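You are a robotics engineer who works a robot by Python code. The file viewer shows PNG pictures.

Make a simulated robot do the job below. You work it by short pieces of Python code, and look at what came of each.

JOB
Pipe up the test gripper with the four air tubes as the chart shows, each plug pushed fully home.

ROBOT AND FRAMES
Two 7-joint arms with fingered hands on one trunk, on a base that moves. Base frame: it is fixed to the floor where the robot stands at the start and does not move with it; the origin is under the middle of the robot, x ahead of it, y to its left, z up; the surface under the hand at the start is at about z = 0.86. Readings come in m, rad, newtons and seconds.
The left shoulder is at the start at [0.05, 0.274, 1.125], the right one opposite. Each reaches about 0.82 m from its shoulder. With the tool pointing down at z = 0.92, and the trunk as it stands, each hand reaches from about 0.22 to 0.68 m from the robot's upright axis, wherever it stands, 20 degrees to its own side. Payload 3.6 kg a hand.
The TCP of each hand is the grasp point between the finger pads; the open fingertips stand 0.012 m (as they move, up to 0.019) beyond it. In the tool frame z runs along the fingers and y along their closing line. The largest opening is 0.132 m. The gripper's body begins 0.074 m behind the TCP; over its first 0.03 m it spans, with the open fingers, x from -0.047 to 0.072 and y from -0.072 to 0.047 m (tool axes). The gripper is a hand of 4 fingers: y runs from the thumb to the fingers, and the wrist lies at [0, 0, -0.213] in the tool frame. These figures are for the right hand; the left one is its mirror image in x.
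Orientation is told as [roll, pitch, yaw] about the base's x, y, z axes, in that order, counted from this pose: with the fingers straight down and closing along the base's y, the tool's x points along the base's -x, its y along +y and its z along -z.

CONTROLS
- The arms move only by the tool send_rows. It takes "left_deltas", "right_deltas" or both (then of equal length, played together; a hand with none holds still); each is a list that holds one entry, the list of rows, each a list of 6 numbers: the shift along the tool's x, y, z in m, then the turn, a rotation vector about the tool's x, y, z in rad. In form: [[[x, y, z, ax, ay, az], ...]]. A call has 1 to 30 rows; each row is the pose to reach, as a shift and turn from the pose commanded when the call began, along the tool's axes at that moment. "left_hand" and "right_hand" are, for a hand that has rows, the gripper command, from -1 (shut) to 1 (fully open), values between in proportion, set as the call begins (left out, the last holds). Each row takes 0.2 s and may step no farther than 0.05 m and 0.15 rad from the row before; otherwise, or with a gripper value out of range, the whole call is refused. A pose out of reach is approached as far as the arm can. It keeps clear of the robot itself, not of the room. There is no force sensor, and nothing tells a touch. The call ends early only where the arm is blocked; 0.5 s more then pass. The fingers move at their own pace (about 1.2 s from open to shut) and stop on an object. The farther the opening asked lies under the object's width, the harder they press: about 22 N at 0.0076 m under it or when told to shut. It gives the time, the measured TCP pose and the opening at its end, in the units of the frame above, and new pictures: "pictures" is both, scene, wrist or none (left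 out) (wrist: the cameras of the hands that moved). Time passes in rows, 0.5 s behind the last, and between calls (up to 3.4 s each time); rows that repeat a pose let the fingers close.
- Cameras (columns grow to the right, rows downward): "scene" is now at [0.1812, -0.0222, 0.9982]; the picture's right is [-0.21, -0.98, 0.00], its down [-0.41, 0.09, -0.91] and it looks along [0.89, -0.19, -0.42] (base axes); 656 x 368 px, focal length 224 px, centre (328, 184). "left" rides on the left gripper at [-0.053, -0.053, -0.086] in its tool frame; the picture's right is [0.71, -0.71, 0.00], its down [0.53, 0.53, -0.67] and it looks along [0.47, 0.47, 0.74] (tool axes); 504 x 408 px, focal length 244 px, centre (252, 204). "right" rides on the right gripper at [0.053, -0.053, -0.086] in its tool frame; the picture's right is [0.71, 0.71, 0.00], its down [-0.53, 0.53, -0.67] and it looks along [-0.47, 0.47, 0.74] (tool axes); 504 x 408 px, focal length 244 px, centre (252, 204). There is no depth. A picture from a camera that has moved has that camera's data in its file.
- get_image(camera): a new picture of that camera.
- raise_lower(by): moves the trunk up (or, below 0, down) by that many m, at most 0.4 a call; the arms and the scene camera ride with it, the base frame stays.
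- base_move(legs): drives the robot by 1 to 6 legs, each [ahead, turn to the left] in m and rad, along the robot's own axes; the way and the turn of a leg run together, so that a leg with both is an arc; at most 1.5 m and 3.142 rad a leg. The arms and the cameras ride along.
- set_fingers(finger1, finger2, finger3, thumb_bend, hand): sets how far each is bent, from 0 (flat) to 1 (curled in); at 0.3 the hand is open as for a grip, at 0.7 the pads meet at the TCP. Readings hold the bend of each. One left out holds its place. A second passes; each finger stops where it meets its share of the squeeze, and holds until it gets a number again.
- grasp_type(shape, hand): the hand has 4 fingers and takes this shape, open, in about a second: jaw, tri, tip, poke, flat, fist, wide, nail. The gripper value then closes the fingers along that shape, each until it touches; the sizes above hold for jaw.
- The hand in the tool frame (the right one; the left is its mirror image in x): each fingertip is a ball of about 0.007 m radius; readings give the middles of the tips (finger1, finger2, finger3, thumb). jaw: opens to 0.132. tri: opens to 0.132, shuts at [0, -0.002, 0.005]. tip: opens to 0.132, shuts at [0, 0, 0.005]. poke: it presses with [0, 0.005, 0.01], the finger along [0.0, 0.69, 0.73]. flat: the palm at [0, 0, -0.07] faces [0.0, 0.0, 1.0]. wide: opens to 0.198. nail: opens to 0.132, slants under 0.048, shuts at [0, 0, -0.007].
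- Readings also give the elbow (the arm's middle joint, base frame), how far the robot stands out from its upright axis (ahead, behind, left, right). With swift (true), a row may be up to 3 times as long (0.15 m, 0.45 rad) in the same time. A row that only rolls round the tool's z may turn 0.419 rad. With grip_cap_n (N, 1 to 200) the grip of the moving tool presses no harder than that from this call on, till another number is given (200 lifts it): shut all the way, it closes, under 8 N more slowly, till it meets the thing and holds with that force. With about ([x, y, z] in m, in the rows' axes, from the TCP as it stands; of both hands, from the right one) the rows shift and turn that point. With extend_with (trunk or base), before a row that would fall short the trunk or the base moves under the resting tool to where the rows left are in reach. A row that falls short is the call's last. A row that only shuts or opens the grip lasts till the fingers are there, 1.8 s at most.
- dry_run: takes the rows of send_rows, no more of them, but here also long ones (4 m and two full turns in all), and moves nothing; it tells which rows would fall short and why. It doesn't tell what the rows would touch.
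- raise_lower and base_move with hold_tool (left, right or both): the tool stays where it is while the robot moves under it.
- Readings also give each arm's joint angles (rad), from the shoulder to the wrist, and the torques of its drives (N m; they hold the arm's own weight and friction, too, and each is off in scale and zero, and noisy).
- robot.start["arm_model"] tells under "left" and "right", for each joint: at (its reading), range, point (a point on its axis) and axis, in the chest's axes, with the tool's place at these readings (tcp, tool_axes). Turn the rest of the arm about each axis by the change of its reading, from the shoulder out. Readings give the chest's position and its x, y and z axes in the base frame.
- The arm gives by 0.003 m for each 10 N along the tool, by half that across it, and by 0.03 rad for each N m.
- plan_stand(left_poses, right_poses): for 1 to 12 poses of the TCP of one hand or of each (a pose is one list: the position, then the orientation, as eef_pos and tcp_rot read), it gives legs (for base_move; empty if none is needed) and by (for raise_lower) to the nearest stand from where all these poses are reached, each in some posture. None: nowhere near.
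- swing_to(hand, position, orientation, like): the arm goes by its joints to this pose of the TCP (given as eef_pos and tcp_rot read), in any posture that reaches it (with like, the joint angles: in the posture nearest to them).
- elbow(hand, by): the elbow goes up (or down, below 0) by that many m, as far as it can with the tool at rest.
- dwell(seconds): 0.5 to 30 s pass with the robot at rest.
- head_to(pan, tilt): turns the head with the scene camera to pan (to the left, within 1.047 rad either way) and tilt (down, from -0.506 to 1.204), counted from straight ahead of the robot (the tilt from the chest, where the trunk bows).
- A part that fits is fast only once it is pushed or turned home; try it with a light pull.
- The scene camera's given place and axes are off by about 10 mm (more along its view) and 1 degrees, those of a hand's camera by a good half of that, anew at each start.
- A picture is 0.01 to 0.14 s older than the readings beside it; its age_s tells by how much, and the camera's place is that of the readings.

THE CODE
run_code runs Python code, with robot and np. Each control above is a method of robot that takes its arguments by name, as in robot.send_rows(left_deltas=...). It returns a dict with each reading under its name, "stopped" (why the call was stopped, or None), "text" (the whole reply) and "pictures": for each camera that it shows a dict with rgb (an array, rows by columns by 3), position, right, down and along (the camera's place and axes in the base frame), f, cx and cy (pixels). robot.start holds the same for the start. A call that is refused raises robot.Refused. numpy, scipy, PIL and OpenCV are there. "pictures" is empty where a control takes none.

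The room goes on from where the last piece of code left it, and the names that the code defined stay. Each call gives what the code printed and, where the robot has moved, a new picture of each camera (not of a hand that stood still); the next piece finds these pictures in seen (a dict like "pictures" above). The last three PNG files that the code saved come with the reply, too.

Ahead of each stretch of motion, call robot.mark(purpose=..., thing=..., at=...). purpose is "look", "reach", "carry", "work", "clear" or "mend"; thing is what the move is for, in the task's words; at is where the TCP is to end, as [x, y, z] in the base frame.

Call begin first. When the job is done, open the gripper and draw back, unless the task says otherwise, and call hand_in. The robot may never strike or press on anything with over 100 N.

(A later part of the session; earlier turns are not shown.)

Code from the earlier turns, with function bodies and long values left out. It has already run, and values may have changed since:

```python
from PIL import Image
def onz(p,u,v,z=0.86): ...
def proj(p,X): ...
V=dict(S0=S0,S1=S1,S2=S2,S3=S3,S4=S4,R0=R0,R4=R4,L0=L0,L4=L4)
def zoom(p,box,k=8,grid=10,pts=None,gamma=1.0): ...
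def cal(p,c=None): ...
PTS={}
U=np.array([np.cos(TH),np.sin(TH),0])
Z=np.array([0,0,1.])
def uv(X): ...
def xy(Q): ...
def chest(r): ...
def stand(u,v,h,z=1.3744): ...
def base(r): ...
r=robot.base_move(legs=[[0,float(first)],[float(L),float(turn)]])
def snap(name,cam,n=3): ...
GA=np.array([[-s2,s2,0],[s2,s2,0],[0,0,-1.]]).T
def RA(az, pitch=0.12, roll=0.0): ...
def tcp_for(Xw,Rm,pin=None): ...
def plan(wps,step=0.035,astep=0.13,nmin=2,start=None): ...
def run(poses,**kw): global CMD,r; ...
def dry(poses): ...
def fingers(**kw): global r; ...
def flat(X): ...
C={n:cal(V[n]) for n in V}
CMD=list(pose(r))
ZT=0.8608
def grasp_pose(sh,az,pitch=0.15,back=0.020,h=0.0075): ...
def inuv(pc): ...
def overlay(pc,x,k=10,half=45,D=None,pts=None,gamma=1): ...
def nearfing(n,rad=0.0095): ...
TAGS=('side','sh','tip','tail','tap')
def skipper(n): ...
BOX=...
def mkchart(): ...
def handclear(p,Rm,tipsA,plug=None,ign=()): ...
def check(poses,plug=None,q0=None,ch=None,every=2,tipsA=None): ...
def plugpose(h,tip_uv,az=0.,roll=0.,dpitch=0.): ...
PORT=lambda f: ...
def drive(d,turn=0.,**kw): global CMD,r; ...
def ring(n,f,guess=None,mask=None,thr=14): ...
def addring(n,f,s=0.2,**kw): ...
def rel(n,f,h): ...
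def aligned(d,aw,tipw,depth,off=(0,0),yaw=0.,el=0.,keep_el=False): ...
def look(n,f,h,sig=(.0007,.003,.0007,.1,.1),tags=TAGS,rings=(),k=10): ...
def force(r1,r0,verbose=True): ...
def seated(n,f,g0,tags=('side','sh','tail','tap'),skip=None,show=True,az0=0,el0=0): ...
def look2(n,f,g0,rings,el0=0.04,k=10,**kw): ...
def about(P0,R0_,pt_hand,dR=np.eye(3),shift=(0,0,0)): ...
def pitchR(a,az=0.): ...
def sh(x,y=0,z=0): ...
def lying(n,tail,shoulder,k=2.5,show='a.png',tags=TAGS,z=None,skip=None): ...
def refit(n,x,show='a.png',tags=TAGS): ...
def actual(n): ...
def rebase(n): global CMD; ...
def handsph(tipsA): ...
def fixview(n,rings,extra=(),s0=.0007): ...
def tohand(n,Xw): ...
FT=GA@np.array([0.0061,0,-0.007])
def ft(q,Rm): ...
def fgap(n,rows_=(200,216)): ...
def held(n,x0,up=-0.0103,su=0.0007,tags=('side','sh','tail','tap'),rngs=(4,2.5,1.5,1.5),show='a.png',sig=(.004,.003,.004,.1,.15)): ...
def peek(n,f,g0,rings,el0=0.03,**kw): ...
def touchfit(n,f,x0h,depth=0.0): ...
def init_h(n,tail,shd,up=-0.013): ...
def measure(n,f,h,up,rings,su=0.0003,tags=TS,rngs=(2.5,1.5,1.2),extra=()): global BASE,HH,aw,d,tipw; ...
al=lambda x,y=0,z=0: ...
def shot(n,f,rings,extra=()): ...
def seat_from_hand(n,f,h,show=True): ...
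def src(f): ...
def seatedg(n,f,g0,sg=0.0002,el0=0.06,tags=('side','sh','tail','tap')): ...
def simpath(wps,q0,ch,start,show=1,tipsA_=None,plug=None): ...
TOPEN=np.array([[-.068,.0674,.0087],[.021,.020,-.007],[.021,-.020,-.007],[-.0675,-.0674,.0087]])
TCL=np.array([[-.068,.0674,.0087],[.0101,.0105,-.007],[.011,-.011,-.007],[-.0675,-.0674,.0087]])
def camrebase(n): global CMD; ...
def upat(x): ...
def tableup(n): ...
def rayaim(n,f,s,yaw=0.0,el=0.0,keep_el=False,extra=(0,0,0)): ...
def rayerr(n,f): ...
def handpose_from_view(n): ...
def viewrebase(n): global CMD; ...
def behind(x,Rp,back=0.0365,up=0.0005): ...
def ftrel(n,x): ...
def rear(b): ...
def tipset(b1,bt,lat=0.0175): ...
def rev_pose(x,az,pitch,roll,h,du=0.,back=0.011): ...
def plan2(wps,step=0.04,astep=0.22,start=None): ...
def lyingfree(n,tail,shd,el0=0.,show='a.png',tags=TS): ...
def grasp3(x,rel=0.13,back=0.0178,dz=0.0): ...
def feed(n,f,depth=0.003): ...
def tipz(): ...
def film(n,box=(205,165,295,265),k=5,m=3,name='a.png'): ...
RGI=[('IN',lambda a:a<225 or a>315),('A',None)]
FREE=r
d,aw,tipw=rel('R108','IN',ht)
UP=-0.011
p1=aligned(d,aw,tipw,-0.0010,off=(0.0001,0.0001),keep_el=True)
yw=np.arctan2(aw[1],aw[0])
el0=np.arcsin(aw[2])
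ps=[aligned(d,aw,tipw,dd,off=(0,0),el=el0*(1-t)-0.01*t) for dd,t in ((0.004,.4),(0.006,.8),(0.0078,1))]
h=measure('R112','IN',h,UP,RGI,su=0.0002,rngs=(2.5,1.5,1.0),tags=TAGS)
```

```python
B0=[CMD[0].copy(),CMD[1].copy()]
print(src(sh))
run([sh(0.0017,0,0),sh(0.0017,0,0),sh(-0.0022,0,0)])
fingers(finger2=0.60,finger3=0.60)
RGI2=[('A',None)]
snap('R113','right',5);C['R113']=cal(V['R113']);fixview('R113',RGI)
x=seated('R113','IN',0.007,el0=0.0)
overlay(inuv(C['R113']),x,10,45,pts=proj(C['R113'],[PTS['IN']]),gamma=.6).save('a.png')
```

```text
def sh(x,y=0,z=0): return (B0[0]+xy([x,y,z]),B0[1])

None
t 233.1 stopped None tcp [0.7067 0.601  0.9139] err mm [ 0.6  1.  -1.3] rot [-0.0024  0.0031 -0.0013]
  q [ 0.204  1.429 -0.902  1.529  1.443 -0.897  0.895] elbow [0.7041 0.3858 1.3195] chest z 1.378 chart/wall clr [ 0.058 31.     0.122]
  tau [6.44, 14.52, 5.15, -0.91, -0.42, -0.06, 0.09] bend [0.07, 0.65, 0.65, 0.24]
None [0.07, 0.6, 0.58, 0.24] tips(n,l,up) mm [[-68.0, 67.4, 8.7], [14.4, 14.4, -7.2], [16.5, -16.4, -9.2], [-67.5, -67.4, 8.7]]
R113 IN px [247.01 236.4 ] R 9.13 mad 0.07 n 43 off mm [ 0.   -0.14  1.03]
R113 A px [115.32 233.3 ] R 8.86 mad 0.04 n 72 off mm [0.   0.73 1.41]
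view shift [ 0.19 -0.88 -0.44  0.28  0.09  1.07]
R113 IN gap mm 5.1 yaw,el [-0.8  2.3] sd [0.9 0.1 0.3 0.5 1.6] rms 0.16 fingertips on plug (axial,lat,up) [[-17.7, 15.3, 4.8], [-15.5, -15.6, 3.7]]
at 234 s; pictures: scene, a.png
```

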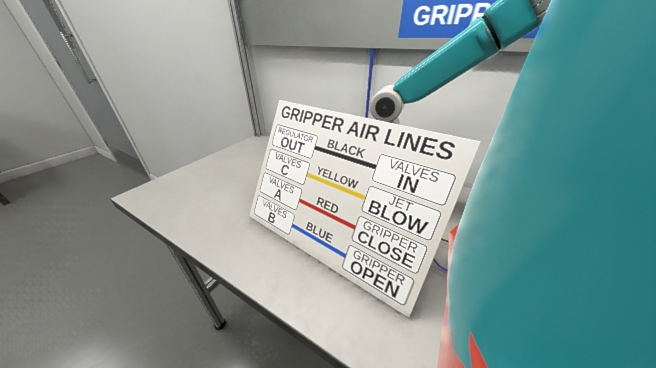

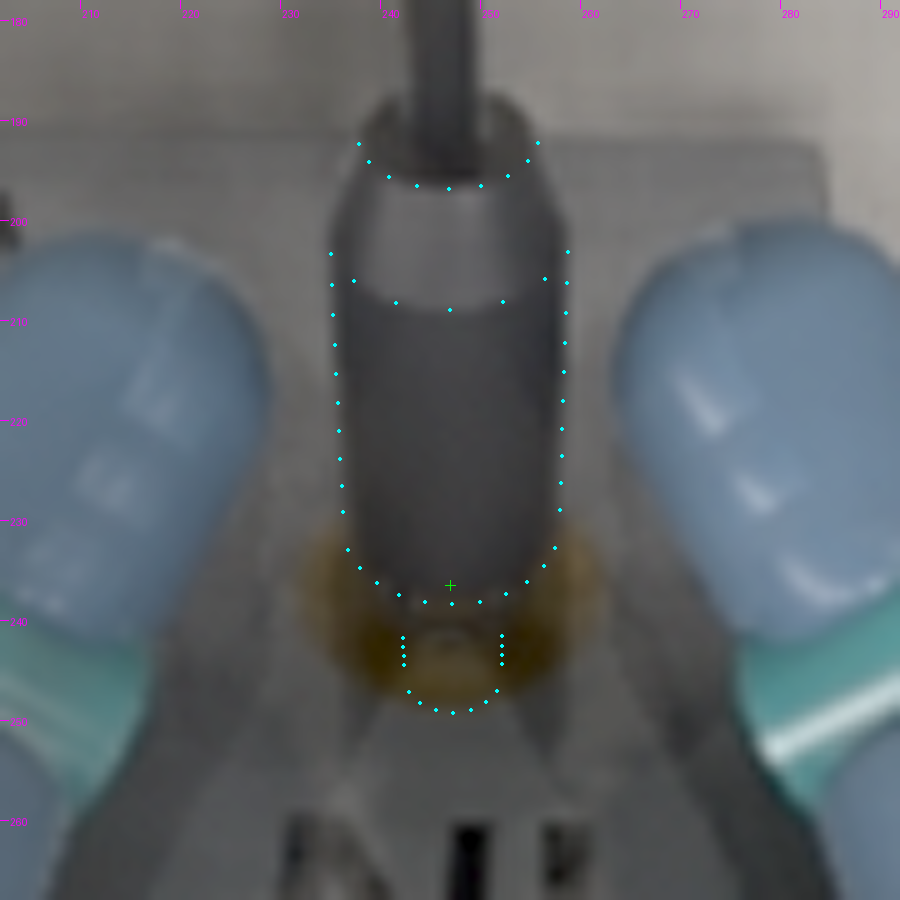

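```python
x=seatedg('R113','IN',0.006,sg=0.0005,el0=0.03)
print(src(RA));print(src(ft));print(FT)
Rm=CMD[1];RH=Rm@GA;print('hand axes uv',np.round(uv(RH.T),3))
viewrebase('R113')
pb=behind(x,RA(0,0.09,-0.03),back=0.0378)
print(uv(CMD[0]),uv(pb[0]))
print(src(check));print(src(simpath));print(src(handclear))
```

```text
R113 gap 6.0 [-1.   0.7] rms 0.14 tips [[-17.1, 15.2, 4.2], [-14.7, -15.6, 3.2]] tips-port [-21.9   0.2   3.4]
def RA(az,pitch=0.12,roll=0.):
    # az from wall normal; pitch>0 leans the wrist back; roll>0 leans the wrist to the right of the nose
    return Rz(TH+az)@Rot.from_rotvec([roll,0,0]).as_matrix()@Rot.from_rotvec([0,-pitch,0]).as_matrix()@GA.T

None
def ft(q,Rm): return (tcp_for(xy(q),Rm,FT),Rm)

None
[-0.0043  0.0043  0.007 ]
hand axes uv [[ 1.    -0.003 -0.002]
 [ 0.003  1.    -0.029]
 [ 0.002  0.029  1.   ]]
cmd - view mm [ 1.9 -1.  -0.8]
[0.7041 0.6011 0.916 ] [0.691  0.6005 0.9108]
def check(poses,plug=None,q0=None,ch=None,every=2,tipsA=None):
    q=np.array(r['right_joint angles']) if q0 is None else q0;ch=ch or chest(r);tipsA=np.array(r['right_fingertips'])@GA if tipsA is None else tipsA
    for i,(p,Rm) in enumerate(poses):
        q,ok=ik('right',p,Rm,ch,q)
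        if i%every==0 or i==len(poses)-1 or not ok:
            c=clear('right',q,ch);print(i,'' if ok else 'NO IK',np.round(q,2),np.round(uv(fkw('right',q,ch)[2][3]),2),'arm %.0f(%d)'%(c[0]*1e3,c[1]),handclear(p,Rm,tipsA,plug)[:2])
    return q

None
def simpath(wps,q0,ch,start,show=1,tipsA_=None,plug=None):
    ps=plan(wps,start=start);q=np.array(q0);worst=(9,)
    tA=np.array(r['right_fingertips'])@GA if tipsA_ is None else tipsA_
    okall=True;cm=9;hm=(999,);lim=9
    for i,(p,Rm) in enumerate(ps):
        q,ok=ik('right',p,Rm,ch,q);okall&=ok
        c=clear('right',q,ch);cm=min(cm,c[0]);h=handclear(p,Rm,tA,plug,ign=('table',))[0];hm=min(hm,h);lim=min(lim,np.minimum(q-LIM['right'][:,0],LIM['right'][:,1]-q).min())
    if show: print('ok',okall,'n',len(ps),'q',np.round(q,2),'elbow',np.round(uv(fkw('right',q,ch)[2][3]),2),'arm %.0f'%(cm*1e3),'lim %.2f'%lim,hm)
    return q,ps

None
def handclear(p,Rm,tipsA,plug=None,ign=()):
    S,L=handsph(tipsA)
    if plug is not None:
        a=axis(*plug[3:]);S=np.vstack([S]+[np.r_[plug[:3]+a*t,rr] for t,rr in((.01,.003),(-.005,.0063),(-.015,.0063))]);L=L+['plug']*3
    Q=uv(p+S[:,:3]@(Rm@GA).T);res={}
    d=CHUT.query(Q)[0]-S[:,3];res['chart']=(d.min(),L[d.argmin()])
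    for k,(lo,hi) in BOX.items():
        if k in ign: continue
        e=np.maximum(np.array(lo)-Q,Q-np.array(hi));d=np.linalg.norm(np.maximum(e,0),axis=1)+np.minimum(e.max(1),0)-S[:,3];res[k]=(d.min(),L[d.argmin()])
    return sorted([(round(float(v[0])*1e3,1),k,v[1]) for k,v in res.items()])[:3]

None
at 234 s; pictures: none, as the robot has not moved
```

```python
ps=plan([pb],step=0.008,astep=0.05)
check(ps)
robot.mark(purpose='reach',thing='tail of the black plug at VALVES IN',at=pb[0].tolist())
run(ps)
fingers(finger2=0.70,finger3=0.70)
x=peek('R114','IN',0.006,RGI,el0=0.01)
x=seatedg('R114','IN',0.006,sg=0.0005,el0=0.02);ftrel('R114',x)
force(r,FREE)
```

```text
0  [ 0.21  1.42 -0.92  1.56  1.37 -0.9   0.98] [0.7  0.39 1.32] arm 53(23) [(2.4, 'valves', 'k2'), (15.3, 'sol', 'k2')]
2  [ 0.23  1.41 -0.94  1.62  1.23 -0.92  1.11] [0.7  0.39 1.31] arm 31(23) [(12.6, 'valves', 'k2'), (21.4, 'chart', 'f3')]
t 235.5 stopped None tcp [0.6929 0.5992 0.9117] err mm [ 1.9 -1.3  0.9] rot [ 0.001   0.0002 -0.0001]
  q [ 0.216  1.421 -0.935  1.628  1.236 -0.92   1.11 ] elbow [0.7048 0.3883 1.3161] chest z 1.3775 chart/wall clr [ 0.034 23.     0.132]
  tau [5.66, 13.25, 5.2, 0.5, 0.08, 0.05, -0.01] bend [0.07, 0.61, 0.6, 0.24]
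None [0.07, 0.67, 0.67, 0.24] tips(n,l,up) mm [[-68.0, 67.4, 8.7], [7.8, 8.3, -6.4], [7.7, -7.3, -6.3], [-67.5, -67.4, 8.7]]
R114 IN px [249.56 247.54] R 9.13 mad 0.09 n 47 off mm [ 0.    0.25 -0.41]
R114 A px [122.71 244.4 ] R 8.92 mad 0.03 n 72 off mm [-0.    0.61  0.16]
view shift [-0.25  0.08 -0.49 -0.01  0.12  1.63]
R114 IN gap mm 5.5 yaw,el [-0.4  1.7] sd [0.7 0.2 0.3 1.7 1.1] rms 0.34 fingertips on plug (axial,lat,up) [[-34.4, 7.9, 2.3], [-34.4, -7.7, 2.8]]
R114 gap 5.8 [-0.1  1.3] rms 0.36 tips [[-34.0, 8.0, 1.9], [-34.1, -7.6, 2.4]] tips-port [-39.9   0.2   1.3]
closed tip on plug (axial,lat,up) [-35.7  -0.4   1.4]
force by the hand (u,v,z) N [-0.6 -0.1 -0.5] resid [ 0.7  -0.67 -0.29  0.5  -0.05 -0.03 -0.02]
at 237 s; pictures: scene, right, a.png
```

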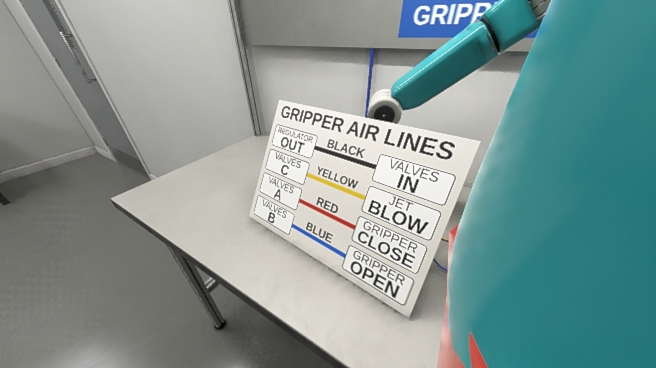

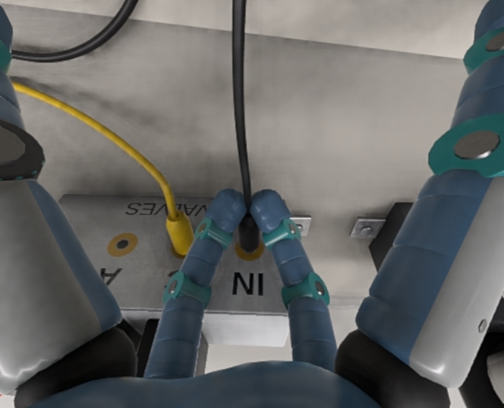

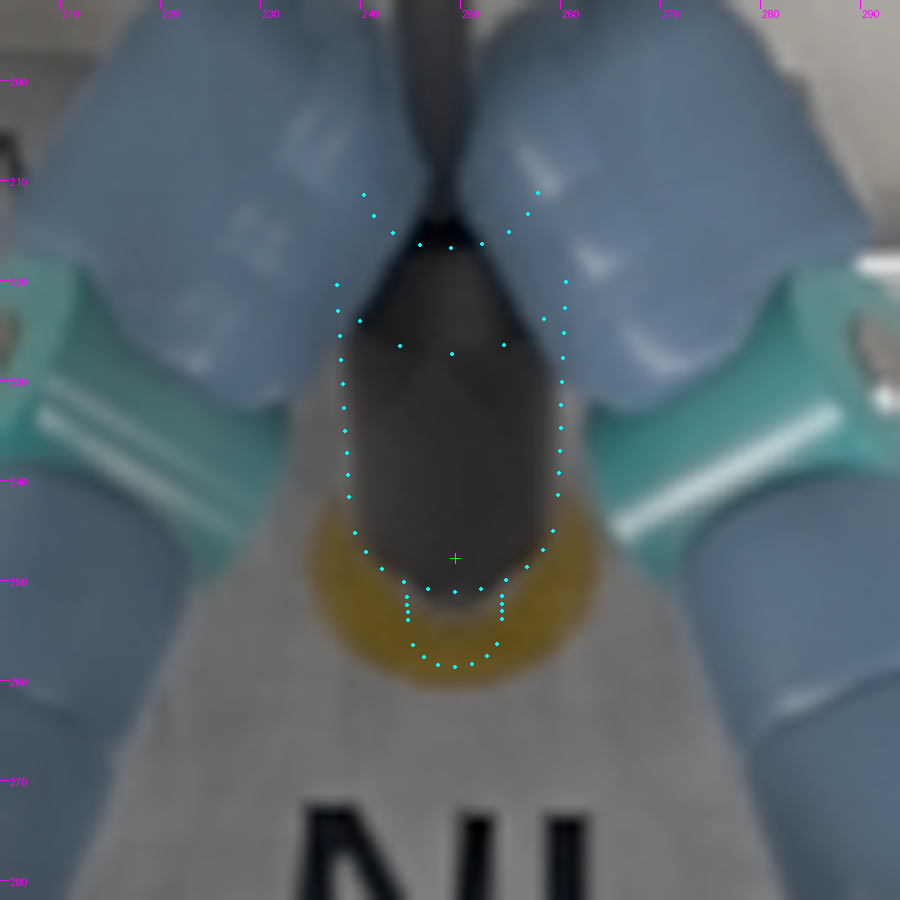

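```python
B0=[CMD[0].copy(),CMD[1].copy()]
ds=[0.0035,0.007,0.0105,0.014,0.017,0.020]
ps=[sh(a,0.0003*min(1,a/0.007),-0.0006*min(1,a/0.007)) for a in ds]
robot.mark(purpose='work',thing='black plug home into VALVES IN',at=ps[-1][0].tolist())
run(ps+[ps[-1]])
force(r,FREE)
x=peek('R115','IN',0.000,[('A',None)],el0=0.0)
zoom(V['R115'],(215,200,285,270),12,gamma=.55).save('b.png')
```

```text
t 238.0 stopped None tcp [0.703  0.6001 0.9095] err mm [-8.1 -0.7 -0.7] rot [0.0017 0.0165 0.    ]
  q [ 0.215  1.417 -0.929  1.574  1.292 -0.902  1.031] elbow [0.6996 0.3874 1.3177] chest z 1.3776 chart/wall clr [ 0.046 23.     0.13 ]
  tau [5.2, 20.84, 5.37, -7.07, -2.83, -0.63, 0.05] bend [0.07, 0.69, 0.7, 0.24]
force by the hand (u,v,z) N [17.4  1.4 -2.9] resid [ 0.46 -0.83  0.    0.25 -0.04 -0.02  0.05]
R115 A px [113.52 237.51] R 8.88 mad 0.02 n 72 off mm [0.   1.54 1.98]
view shift [-0.56 -1.55 -0.13  0.46 -0.19  0.29]
R115 IN gap mm 0.3 yaw,el [-0.7  0.9] sd [0.6 0.2 0.3 3.5 1. ] rms 0.12 fingertips on plug (axial,lat,up) [[-33.0, 6.8, 1.8], [-33.5, -4.4, 2.9]]
at 239 s; pictures: scene, right, a.png, b.png
```

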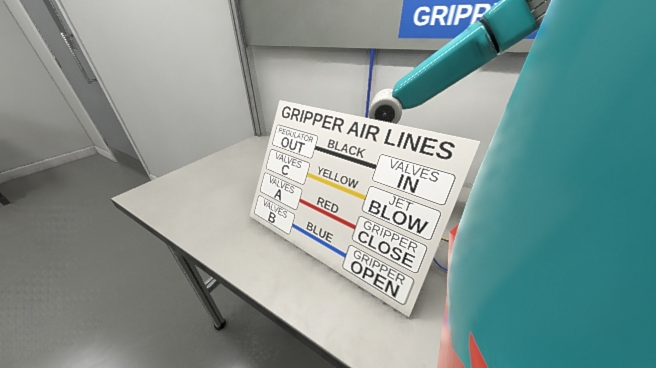

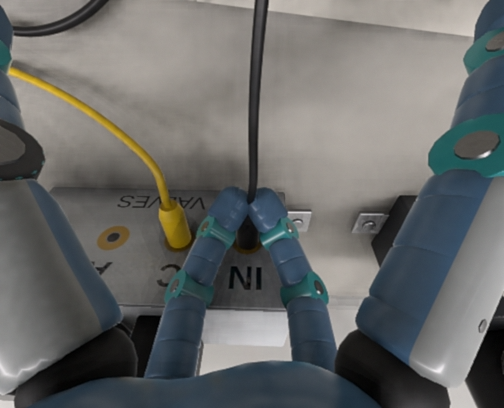

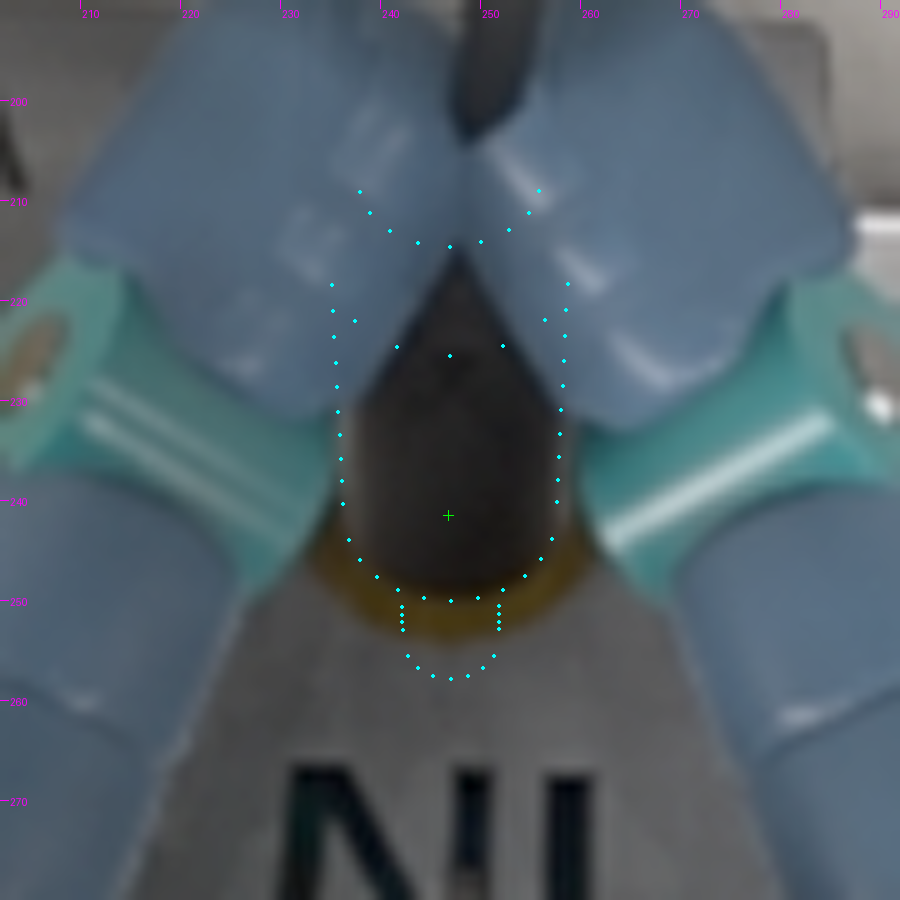

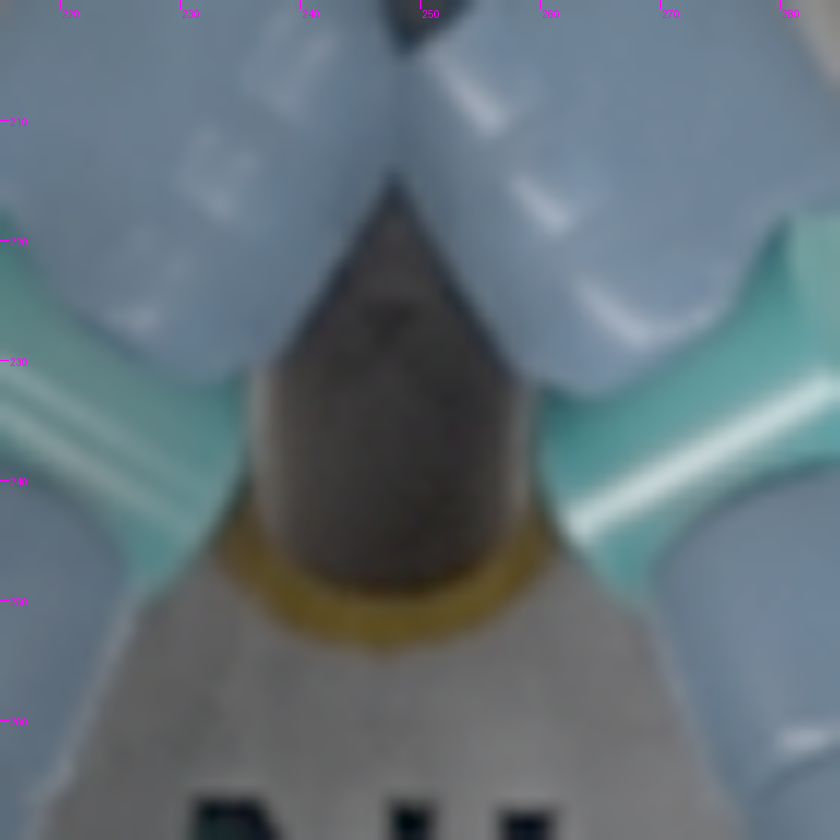

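```python
def prof(n,x0,x1,y0,y1):
    im=V[n]['rgb'].astype(float)[y0:y1,x0:x1].mean(1)
    for y,c in zip(range(y0,y1),im): print(y+.5,np.round(c).astype(int),int(c[0]-c[2]))
prof('R115',245,249,244,259)
pc=C['R115'];print(proj(pc,[PTS['IN']+Z*0.009,PTS['IN']+Z*0.00625,PTS['IN']+Z*0.00625-U*0.001]))
print(r['right_fingertips'],np.round(np.array(r['right_fingertips'])[1:3]@GA*1e3,1))
```

```text
244.5 [11 10 10] 1
245.5 [11 10  9] 2
246.5 [11 10  9] 2
247.5 [11 10  8] 3
248.5 [12  8  5] 6
249.5 [19 13  4] 14
250.5 [34 25  9] 24
251.5 [39 28  7] 32
252.5 [40 29  7] 33
253.5 [40 30 13] 26
254.5 [43 38 28] 15
255.5 [47 44 42] 5
256.5 [47 47 47] 0
257.5 [48 48 49] -1
258.5 [48 48 49] -1
[[246.0297 254.6296]
 [246.2881 250.5007]
 [246.2588 249.5115]]
[[0.0957, -0.0004, -0.0087], [0.0002, 0.0087, 0.0052], [-0.0073, 0.0003, 0.0044], [0.0001, -0.0954, -0.0087]] [[ 6.   6.3 -5.2]
 [ 5.4 -4.9 -4.4]]
at 239 s; pictures: none, as the robot has not moved
```

```python
def rimgap(n,xc,y0,y1,w=2):
    im=V[n]['rgb'].astype(float)[y0:y1,int(xc)-w:int(xc)+w].mean(1);g=im[:,0]-im[:,2];k=g.argmax();hi=g[k];ys=np.arange(y0,y1)+.5
    lo1=g[:max(1,k-4)].min() if k>4 else g[0];lo2=g[-2:].mean()
    a=k
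    while g[a]>(hi+lo1)/2:a-=1
    b=k
    while g[b]>(hi+lo2)/2:b+=1
    ya=ys[a]+((hi+lo1)/2-g[a])/(g[a+1]-g[a]);yb=ys[b-1]+(g[b-1]-(hi+lo2)/2)/(g[b-1]-g[b])
    print(n,'rim %.2f ring edge %.2f diff %.2f'%(ya,yb,yb-ya));return yb-ya
rimgap('R115',247,244,259)
p=sh(0.0225,0.0003,-0.0010)
run([p,p])
force(r,FREE)
snap('R116','right',6);C['R116']=cal(V['R116'])
rimgap('R116',247,243,259)
zoom(V['R116'],(215,200,285,270),12,gamma=.55).save('b.png')
```

```text
R115 rim 249.81 ring edge 254.42 diff 4.61
t 239.7 stopped None tcp [0.7029 0.6002 0.9097] err mm [-10.6  -0.6  -0.1] rot [ 0.0017  0.0193 -0.0001]
  q [ 0.215  1.415 -0.927  1.569  1.299 -0.901  1.023] elbow [0.6982 0.3883 1.3134] chest z 1.3766 chart/wall clr [ 0.045 23.     0.132]
  tau [5.2, 22.54, 4.99, -8.87, -3.53, -0.53, 0.02] bend [0.07, 0.69, 0.69, 0.24]
force by the hand (u,v,z) N [21.7  2.5 -5.5] resid [ 0.77 -0.4  -0.27  0.22 -0.03 -0.01  0.06]
R116 rim 249.77 ring edge 254.61 diff 4.84
at 240 s; pictures: scene, b.png
```

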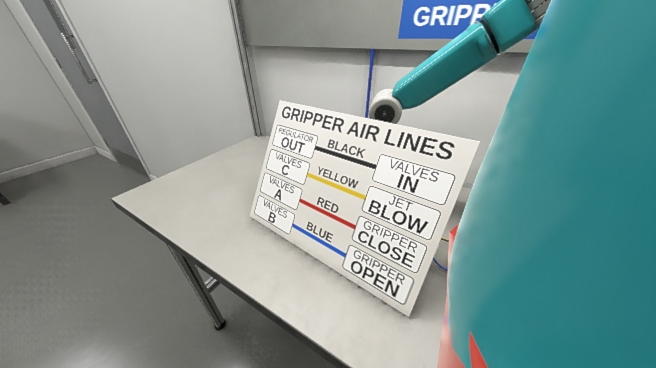

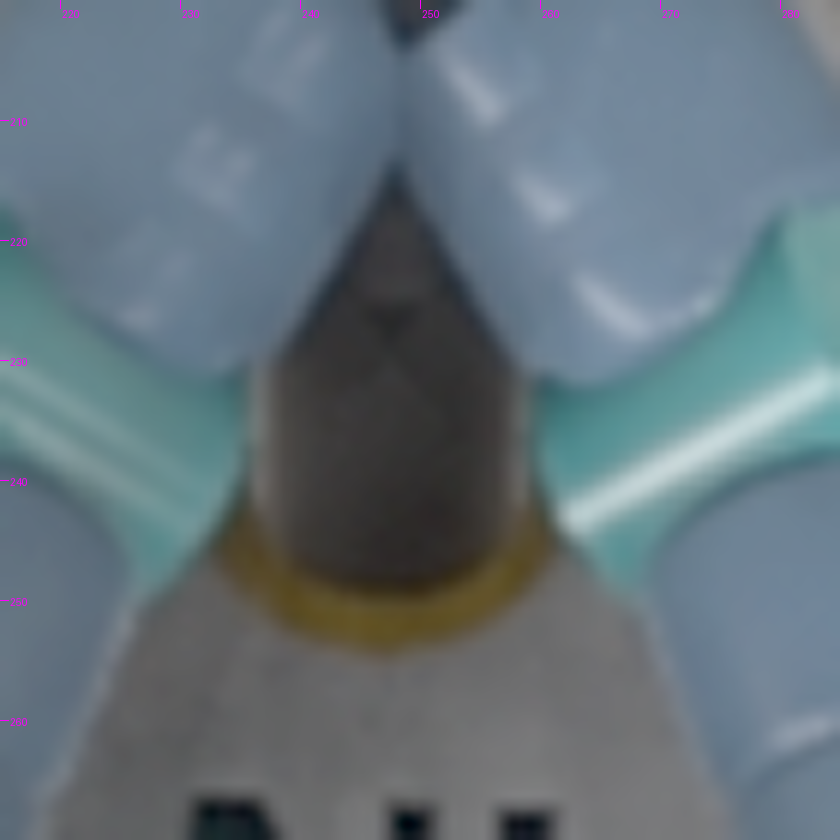

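```python
ps=[sh(a,0.0003,-0.0008) for a in (0.017,0.011,0.006,0.0025)]
robot.mark(purpose='work',thing='light pull on black plug at VALVES IN',at=ps[-1][0].tolist())
run(ps)
force(r,FREE)
x=peek('R117','IN',0.000,[('A',None)],el0=0.0)
rimgap('R117',247,243,263)
print(np.round(np.array(r['right_fingertips'])[1:3]@GA*1e3,1))
zoom(V['R117'],(215,190,285,270),11,gamma=.55).save('b.png')
```

```text
t 241.0 stopped None tcp [0.6973 0.5999 0.9095] err mm [ 3.8 -0.9 -0.5] rot [ 0.0002 -0.0005 -0.0021]
  q [ 0.215  1.415 -0.93   1.611  1.241 -0.92   1.094] elbow [0.6982 0.3883 1.3134] chest z 1.3769 chart/wall clr [ 0.036 23.     0.132]
  tau [6.84, 11.15, 5.07, 1.29, 0.48, 0.0, -0.01] bend [0.07, 0.68, 0.68, 0.24]
force by the hand (u,v,z) N [-2.2 -0.3  0.1] resid [ 1.14 -1.46 -0.13  0.26 -0.05 -0.05 -0.06]
R117 A px [119.09 243.64] R 8.92 mad 0.03 n 72 off mm [0.   0.15 0.24]
view shift [-0.05 -0.19  0.    0.06 -0.01  0.03]
R117 IN gap mm 0.4 yaw,el [-0.6  0.4] sd [0.6 0.2 0.3 2.5 1.2] rms 0.23 fingertips on plug (axial,lat,up) [[-37.4, 7.5, -0.5], [-38.8, -6.7, -0.6]]
R117 rim 256.04 ring edge 260.33 diff 4.29
[[ 6.9  7.8 -6.2]
 [ 5.4 -6.4 -6.6]]
at 241 s; pictures: scene, right, left, a.png, b.png
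```

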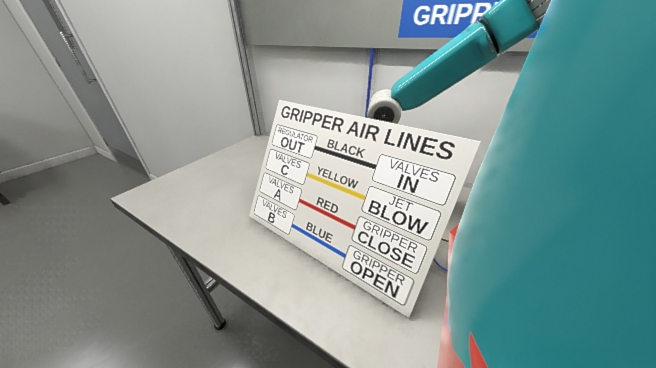

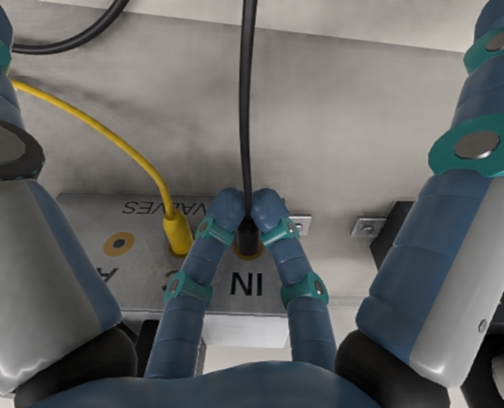

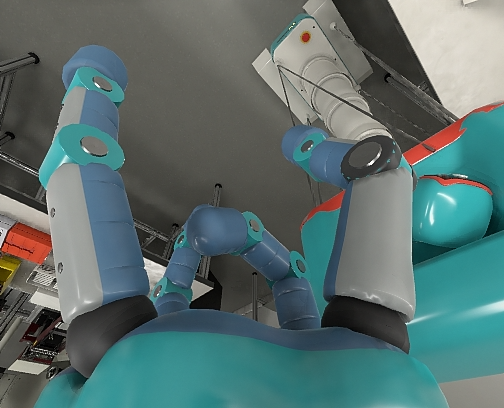

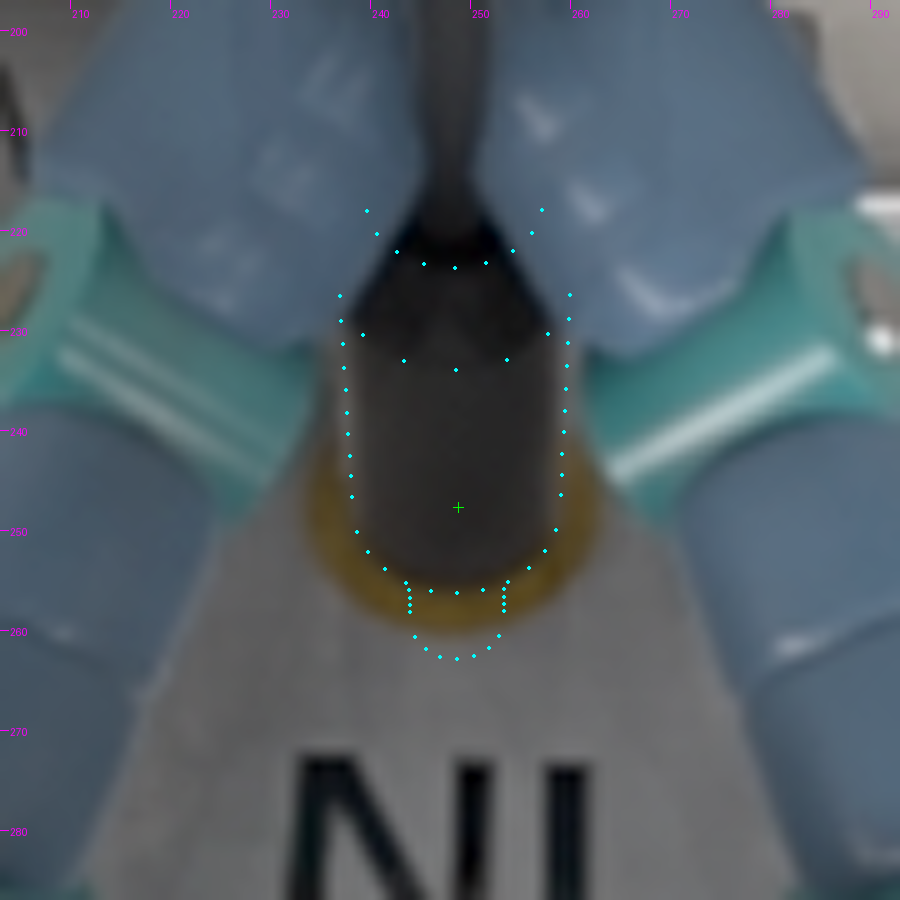

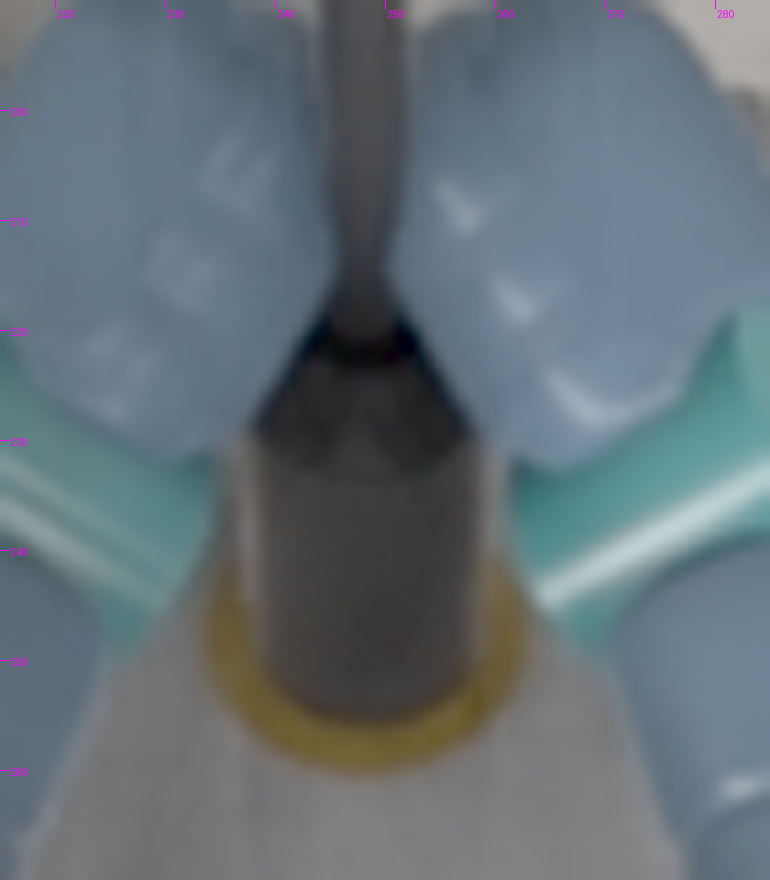

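```python
PTS['OUT']=xy(np.array([0.7414,0.733,0.9044]))
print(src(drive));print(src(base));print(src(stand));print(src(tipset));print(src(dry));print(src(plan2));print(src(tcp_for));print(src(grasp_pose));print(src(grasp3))
print(BOX);print(TOPEN,TCL)
q0=np.array(r['right_joint angles']);ch=chest(r)
W=lambda u,v,z,az,p=0.1,ro=0.:(xy(np.array([u,v,z])),RA(np.radians(az),p,ro))
wps=[W(0.697,0.6,0.935,0,0.09,-0.03),W(0.711,0.6,0.99,-15,0.05),W(0.715,0.6,1.035,-55,0.05),W(0.71,0.6,1.05,-90,0.1)]
q,ps=simpath(wps,q0,ch,CMD,tipsA_=TOPEN)
check(ps,tipsA=TOPEN)
```

```text
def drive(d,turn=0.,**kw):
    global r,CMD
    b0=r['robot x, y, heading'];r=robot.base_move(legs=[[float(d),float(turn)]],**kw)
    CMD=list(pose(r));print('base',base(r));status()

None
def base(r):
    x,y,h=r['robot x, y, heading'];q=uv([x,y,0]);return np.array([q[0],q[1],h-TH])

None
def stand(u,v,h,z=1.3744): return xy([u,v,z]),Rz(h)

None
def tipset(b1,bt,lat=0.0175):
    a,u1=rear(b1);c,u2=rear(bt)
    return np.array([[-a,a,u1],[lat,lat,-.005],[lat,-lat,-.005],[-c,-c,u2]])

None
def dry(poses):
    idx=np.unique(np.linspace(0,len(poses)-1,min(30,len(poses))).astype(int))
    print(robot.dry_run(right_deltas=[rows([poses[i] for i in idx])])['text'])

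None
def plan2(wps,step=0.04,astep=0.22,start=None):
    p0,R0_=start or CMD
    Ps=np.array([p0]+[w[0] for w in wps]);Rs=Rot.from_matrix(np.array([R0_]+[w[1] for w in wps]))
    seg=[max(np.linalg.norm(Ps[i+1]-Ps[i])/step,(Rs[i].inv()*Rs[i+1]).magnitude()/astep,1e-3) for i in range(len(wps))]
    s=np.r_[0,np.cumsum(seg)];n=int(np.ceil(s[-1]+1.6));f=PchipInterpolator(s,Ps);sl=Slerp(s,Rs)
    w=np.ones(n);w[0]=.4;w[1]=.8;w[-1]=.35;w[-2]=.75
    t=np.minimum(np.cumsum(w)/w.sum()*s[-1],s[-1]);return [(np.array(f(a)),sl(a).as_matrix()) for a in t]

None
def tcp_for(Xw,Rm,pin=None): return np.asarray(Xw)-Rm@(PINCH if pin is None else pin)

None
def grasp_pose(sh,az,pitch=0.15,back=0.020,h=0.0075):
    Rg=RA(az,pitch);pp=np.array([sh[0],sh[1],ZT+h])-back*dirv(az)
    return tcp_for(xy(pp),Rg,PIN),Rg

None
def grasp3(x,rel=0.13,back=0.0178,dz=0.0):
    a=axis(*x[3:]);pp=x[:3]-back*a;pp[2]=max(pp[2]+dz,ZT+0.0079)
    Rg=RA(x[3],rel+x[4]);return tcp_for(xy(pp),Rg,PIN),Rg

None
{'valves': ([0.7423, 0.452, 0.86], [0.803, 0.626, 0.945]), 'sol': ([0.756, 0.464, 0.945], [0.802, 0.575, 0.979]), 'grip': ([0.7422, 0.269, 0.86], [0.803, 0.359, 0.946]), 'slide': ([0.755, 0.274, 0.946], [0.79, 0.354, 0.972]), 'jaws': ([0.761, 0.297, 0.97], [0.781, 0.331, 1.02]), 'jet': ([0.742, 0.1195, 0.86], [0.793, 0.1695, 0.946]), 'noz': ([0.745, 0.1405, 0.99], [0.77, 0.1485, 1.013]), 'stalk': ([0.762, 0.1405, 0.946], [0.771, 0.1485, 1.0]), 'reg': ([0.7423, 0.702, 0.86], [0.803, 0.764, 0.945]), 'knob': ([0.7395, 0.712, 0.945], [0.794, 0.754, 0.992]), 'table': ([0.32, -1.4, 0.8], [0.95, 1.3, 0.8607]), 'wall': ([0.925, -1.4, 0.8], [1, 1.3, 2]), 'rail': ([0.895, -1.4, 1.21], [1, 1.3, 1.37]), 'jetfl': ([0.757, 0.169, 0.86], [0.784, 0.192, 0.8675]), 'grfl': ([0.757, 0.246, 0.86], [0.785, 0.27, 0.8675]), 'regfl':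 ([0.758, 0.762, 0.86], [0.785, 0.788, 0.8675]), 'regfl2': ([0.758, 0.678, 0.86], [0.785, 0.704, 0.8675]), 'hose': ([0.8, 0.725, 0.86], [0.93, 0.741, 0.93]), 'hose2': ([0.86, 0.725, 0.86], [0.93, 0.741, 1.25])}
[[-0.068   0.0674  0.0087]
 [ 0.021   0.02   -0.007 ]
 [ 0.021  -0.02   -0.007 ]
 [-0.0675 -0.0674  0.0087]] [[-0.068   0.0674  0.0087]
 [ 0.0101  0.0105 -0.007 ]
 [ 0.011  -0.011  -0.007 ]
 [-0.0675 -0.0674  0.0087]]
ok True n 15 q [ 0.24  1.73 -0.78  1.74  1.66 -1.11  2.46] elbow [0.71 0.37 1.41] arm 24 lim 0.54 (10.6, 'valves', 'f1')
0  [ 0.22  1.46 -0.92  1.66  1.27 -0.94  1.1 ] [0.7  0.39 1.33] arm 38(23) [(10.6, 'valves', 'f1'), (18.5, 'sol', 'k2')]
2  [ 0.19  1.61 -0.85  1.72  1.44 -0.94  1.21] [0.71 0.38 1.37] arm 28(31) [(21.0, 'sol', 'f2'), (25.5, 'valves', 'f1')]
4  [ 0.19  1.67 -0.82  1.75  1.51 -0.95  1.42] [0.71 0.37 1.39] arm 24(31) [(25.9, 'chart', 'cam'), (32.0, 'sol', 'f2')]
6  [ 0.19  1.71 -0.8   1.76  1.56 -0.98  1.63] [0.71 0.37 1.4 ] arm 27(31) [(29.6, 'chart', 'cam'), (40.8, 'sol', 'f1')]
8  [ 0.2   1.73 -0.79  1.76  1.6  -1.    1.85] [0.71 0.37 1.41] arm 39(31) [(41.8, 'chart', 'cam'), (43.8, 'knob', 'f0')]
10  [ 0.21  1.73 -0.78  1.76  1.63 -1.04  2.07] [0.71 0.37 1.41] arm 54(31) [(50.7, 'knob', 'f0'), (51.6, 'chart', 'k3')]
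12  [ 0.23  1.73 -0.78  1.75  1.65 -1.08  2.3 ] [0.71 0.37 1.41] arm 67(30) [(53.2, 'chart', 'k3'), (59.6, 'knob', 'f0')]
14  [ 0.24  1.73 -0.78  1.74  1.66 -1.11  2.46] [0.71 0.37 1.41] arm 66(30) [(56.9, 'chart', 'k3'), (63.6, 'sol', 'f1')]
at 241 s; pictures: none, as the robot has not moved
```

```python
robot.mark(purpose='clear',thing='black plug at VALVES IN',at=wps[0][0].tolist())
run([sh(0.005,0.0003,-0.0008)])
fingers(finger2=0.58,finger3=0.58)
robot.mark(purpose='reach',thing='second plug of the black tube',at=wps[-1][0].tolist())
ps=plan(wps);run(ps)
snap('R118','right',4);C['R118']=cal(V['R118'])
Image.fromarray(V['R118']['rgb']).resize((1260,1020),Image.BICUBIC).save('a.png')
```

```text
t 242.5 stopped None tcp [0.6991 0.5994 0.9086] err mm [ 3.1 -1.4 -1.4] rot [ 0.001   0.0002 -0.0011]
  q [ 0.215  1.415 -0.929  1.604  1.25  -0.916  1.082] elbow [0.6982 0.3883 1.3134] chest z 1.3773 chart/wall clr [ 0.039 23.     0.13 ]
  tau [6.68, 13.47, 5.29, -0.6, -0.28, -0.12, 0.05] bend [0.07, 0.68, 0.69, 0.24]
None [0.07, 0.58, 0.58, 0.24] tips(n,l,up) mm [[-68.0, 67.4, 8.7], [19.3, 18.7, -5.3], [19.7, -19.7, -5.6], [-67.5, -67.4, 8.7]]
t 247.3 stopped None tcp [0.7121 0.5999 1.05  ] err mm [ 2.1 -0.1  0. ] rot [-0.0018 -0.0027  0.0029]
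  q [ 0.251  1.73  -0.796  1.744  1.663 -1.101  2.456] elbow [0.708  0.3756 1.419 ] chest z 1.3788 chart/wall clr [ 0.068 30.     0.117]
  tau [6.54, 12.71, 5.36, -0.72, -0.05, -0.08, 0.02] bend [0.07, 0.57, 0.57, 0.24]
at 247 s; pictures: scene, right, a.png
```

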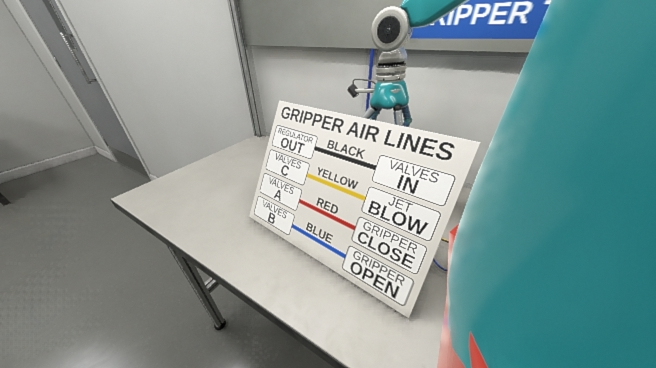

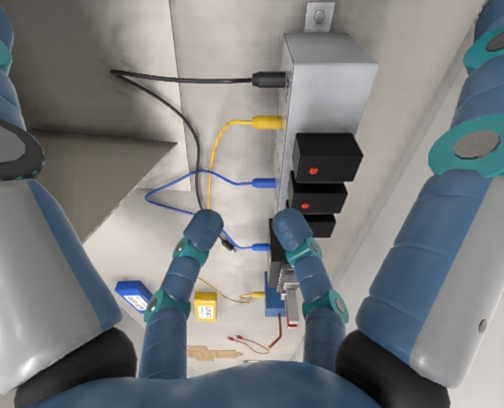

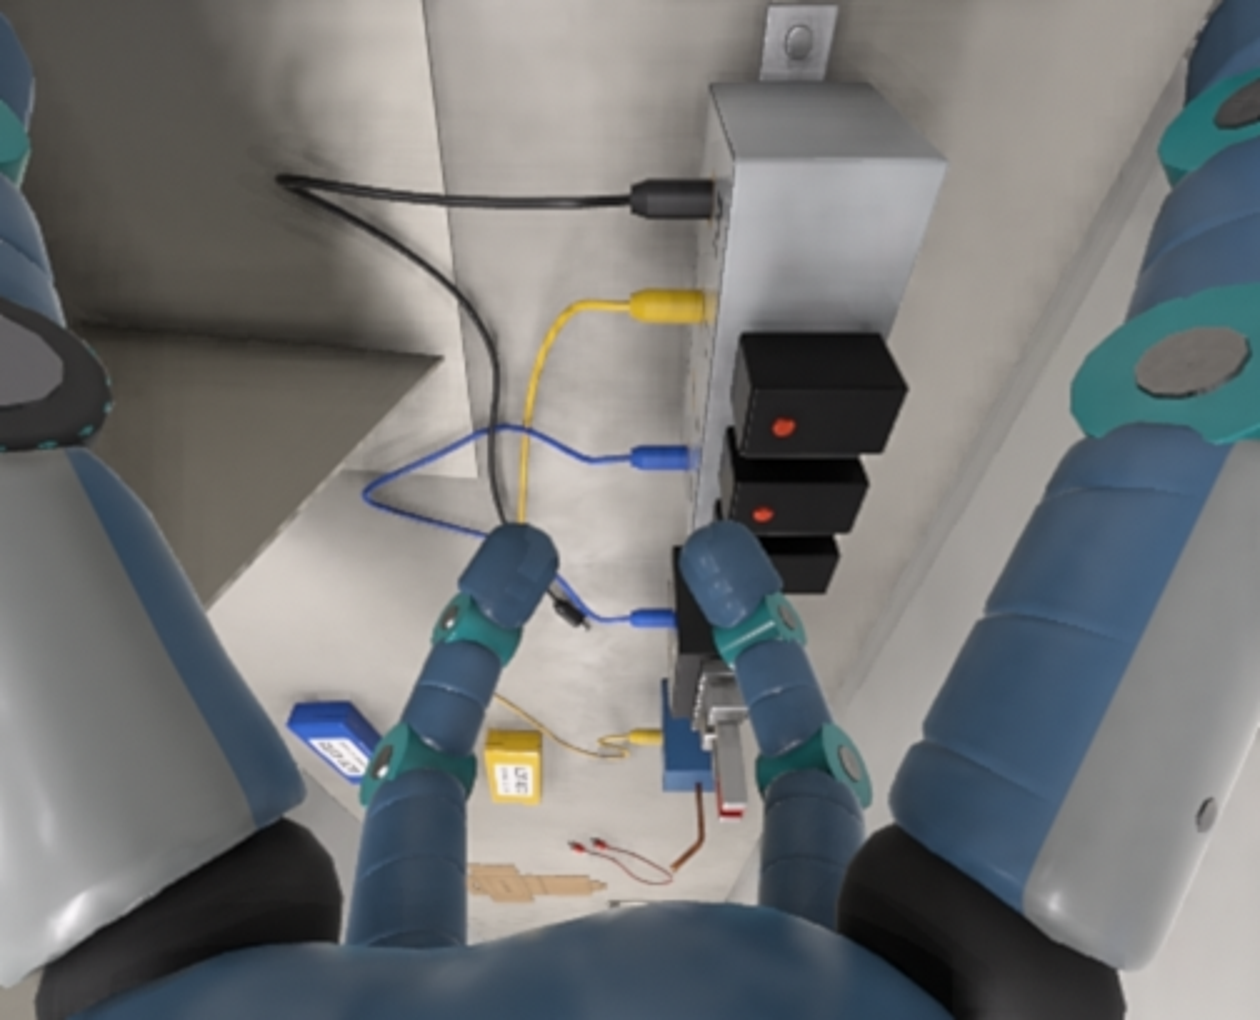

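```python
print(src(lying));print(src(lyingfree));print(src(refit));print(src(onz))
zoom(V['R118'],(195,215,275,275),12,gamma=.8).save('a.png')
zoom(V['R118'],(230,60,310,200),7,gamma=.8).save('b.png')
for z in (ZT+0.006,ZT+0.015,ZT+0.025):
    print(z,[uv(onz(C['R118'],*p,z)) for p in [(222.5,240),(232,248),(236,251)]])
```

```text
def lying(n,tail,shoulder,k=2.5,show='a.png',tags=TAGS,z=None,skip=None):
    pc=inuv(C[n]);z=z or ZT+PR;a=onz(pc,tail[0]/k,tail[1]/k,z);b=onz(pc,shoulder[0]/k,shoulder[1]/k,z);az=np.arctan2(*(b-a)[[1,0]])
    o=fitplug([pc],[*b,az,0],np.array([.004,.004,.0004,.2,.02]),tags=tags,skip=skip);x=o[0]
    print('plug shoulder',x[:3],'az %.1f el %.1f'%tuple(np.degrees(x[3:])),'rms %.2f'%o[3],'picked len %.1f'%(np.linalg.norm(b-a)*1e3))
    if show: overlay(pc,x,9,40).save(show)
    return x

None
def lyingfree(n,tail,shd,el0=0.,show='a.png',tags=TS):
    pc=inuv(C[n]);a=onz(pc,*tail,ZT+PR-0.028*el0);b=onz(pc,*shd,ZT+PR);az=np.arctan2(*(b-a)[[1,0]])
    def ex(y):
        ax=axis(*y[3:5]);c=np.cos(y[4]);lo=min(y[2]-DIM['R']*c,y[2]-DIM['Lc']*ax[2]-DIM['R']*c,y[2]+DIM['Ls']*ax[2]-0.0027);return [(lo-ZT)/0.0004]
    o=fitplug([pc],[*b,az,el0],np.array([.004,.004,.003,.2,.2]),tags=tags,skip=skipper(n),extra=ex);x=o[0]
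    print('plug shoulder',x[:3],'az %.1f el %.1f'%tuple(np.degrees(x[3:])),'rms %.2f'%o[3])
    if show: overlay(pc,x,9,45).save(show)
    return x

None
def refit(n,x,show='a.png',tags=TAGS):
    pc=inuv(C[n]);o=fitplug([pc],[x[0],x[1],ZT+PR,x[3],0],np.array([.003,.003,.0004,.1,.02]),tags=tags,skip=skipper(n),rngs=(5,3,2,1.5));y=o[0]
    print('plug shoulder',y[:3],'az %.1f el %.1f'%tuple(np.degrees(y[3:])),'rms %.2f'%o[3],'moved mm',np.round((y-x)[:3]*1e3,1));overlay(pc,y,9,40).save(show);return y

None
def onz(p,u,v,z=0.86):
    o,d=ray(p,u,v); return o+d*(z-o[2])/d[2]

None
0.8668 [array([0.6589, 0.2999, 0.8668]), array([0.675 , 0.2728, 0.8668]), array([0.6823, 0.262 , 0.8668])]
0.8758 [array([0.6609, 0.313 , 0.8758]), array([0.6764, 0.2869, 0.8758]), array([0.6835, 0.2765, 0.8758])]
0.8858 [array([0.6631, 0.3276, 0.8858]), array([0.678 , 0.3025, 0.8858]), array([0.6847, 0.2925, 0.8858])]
at 247 s; pictures: a.png, b.png
```

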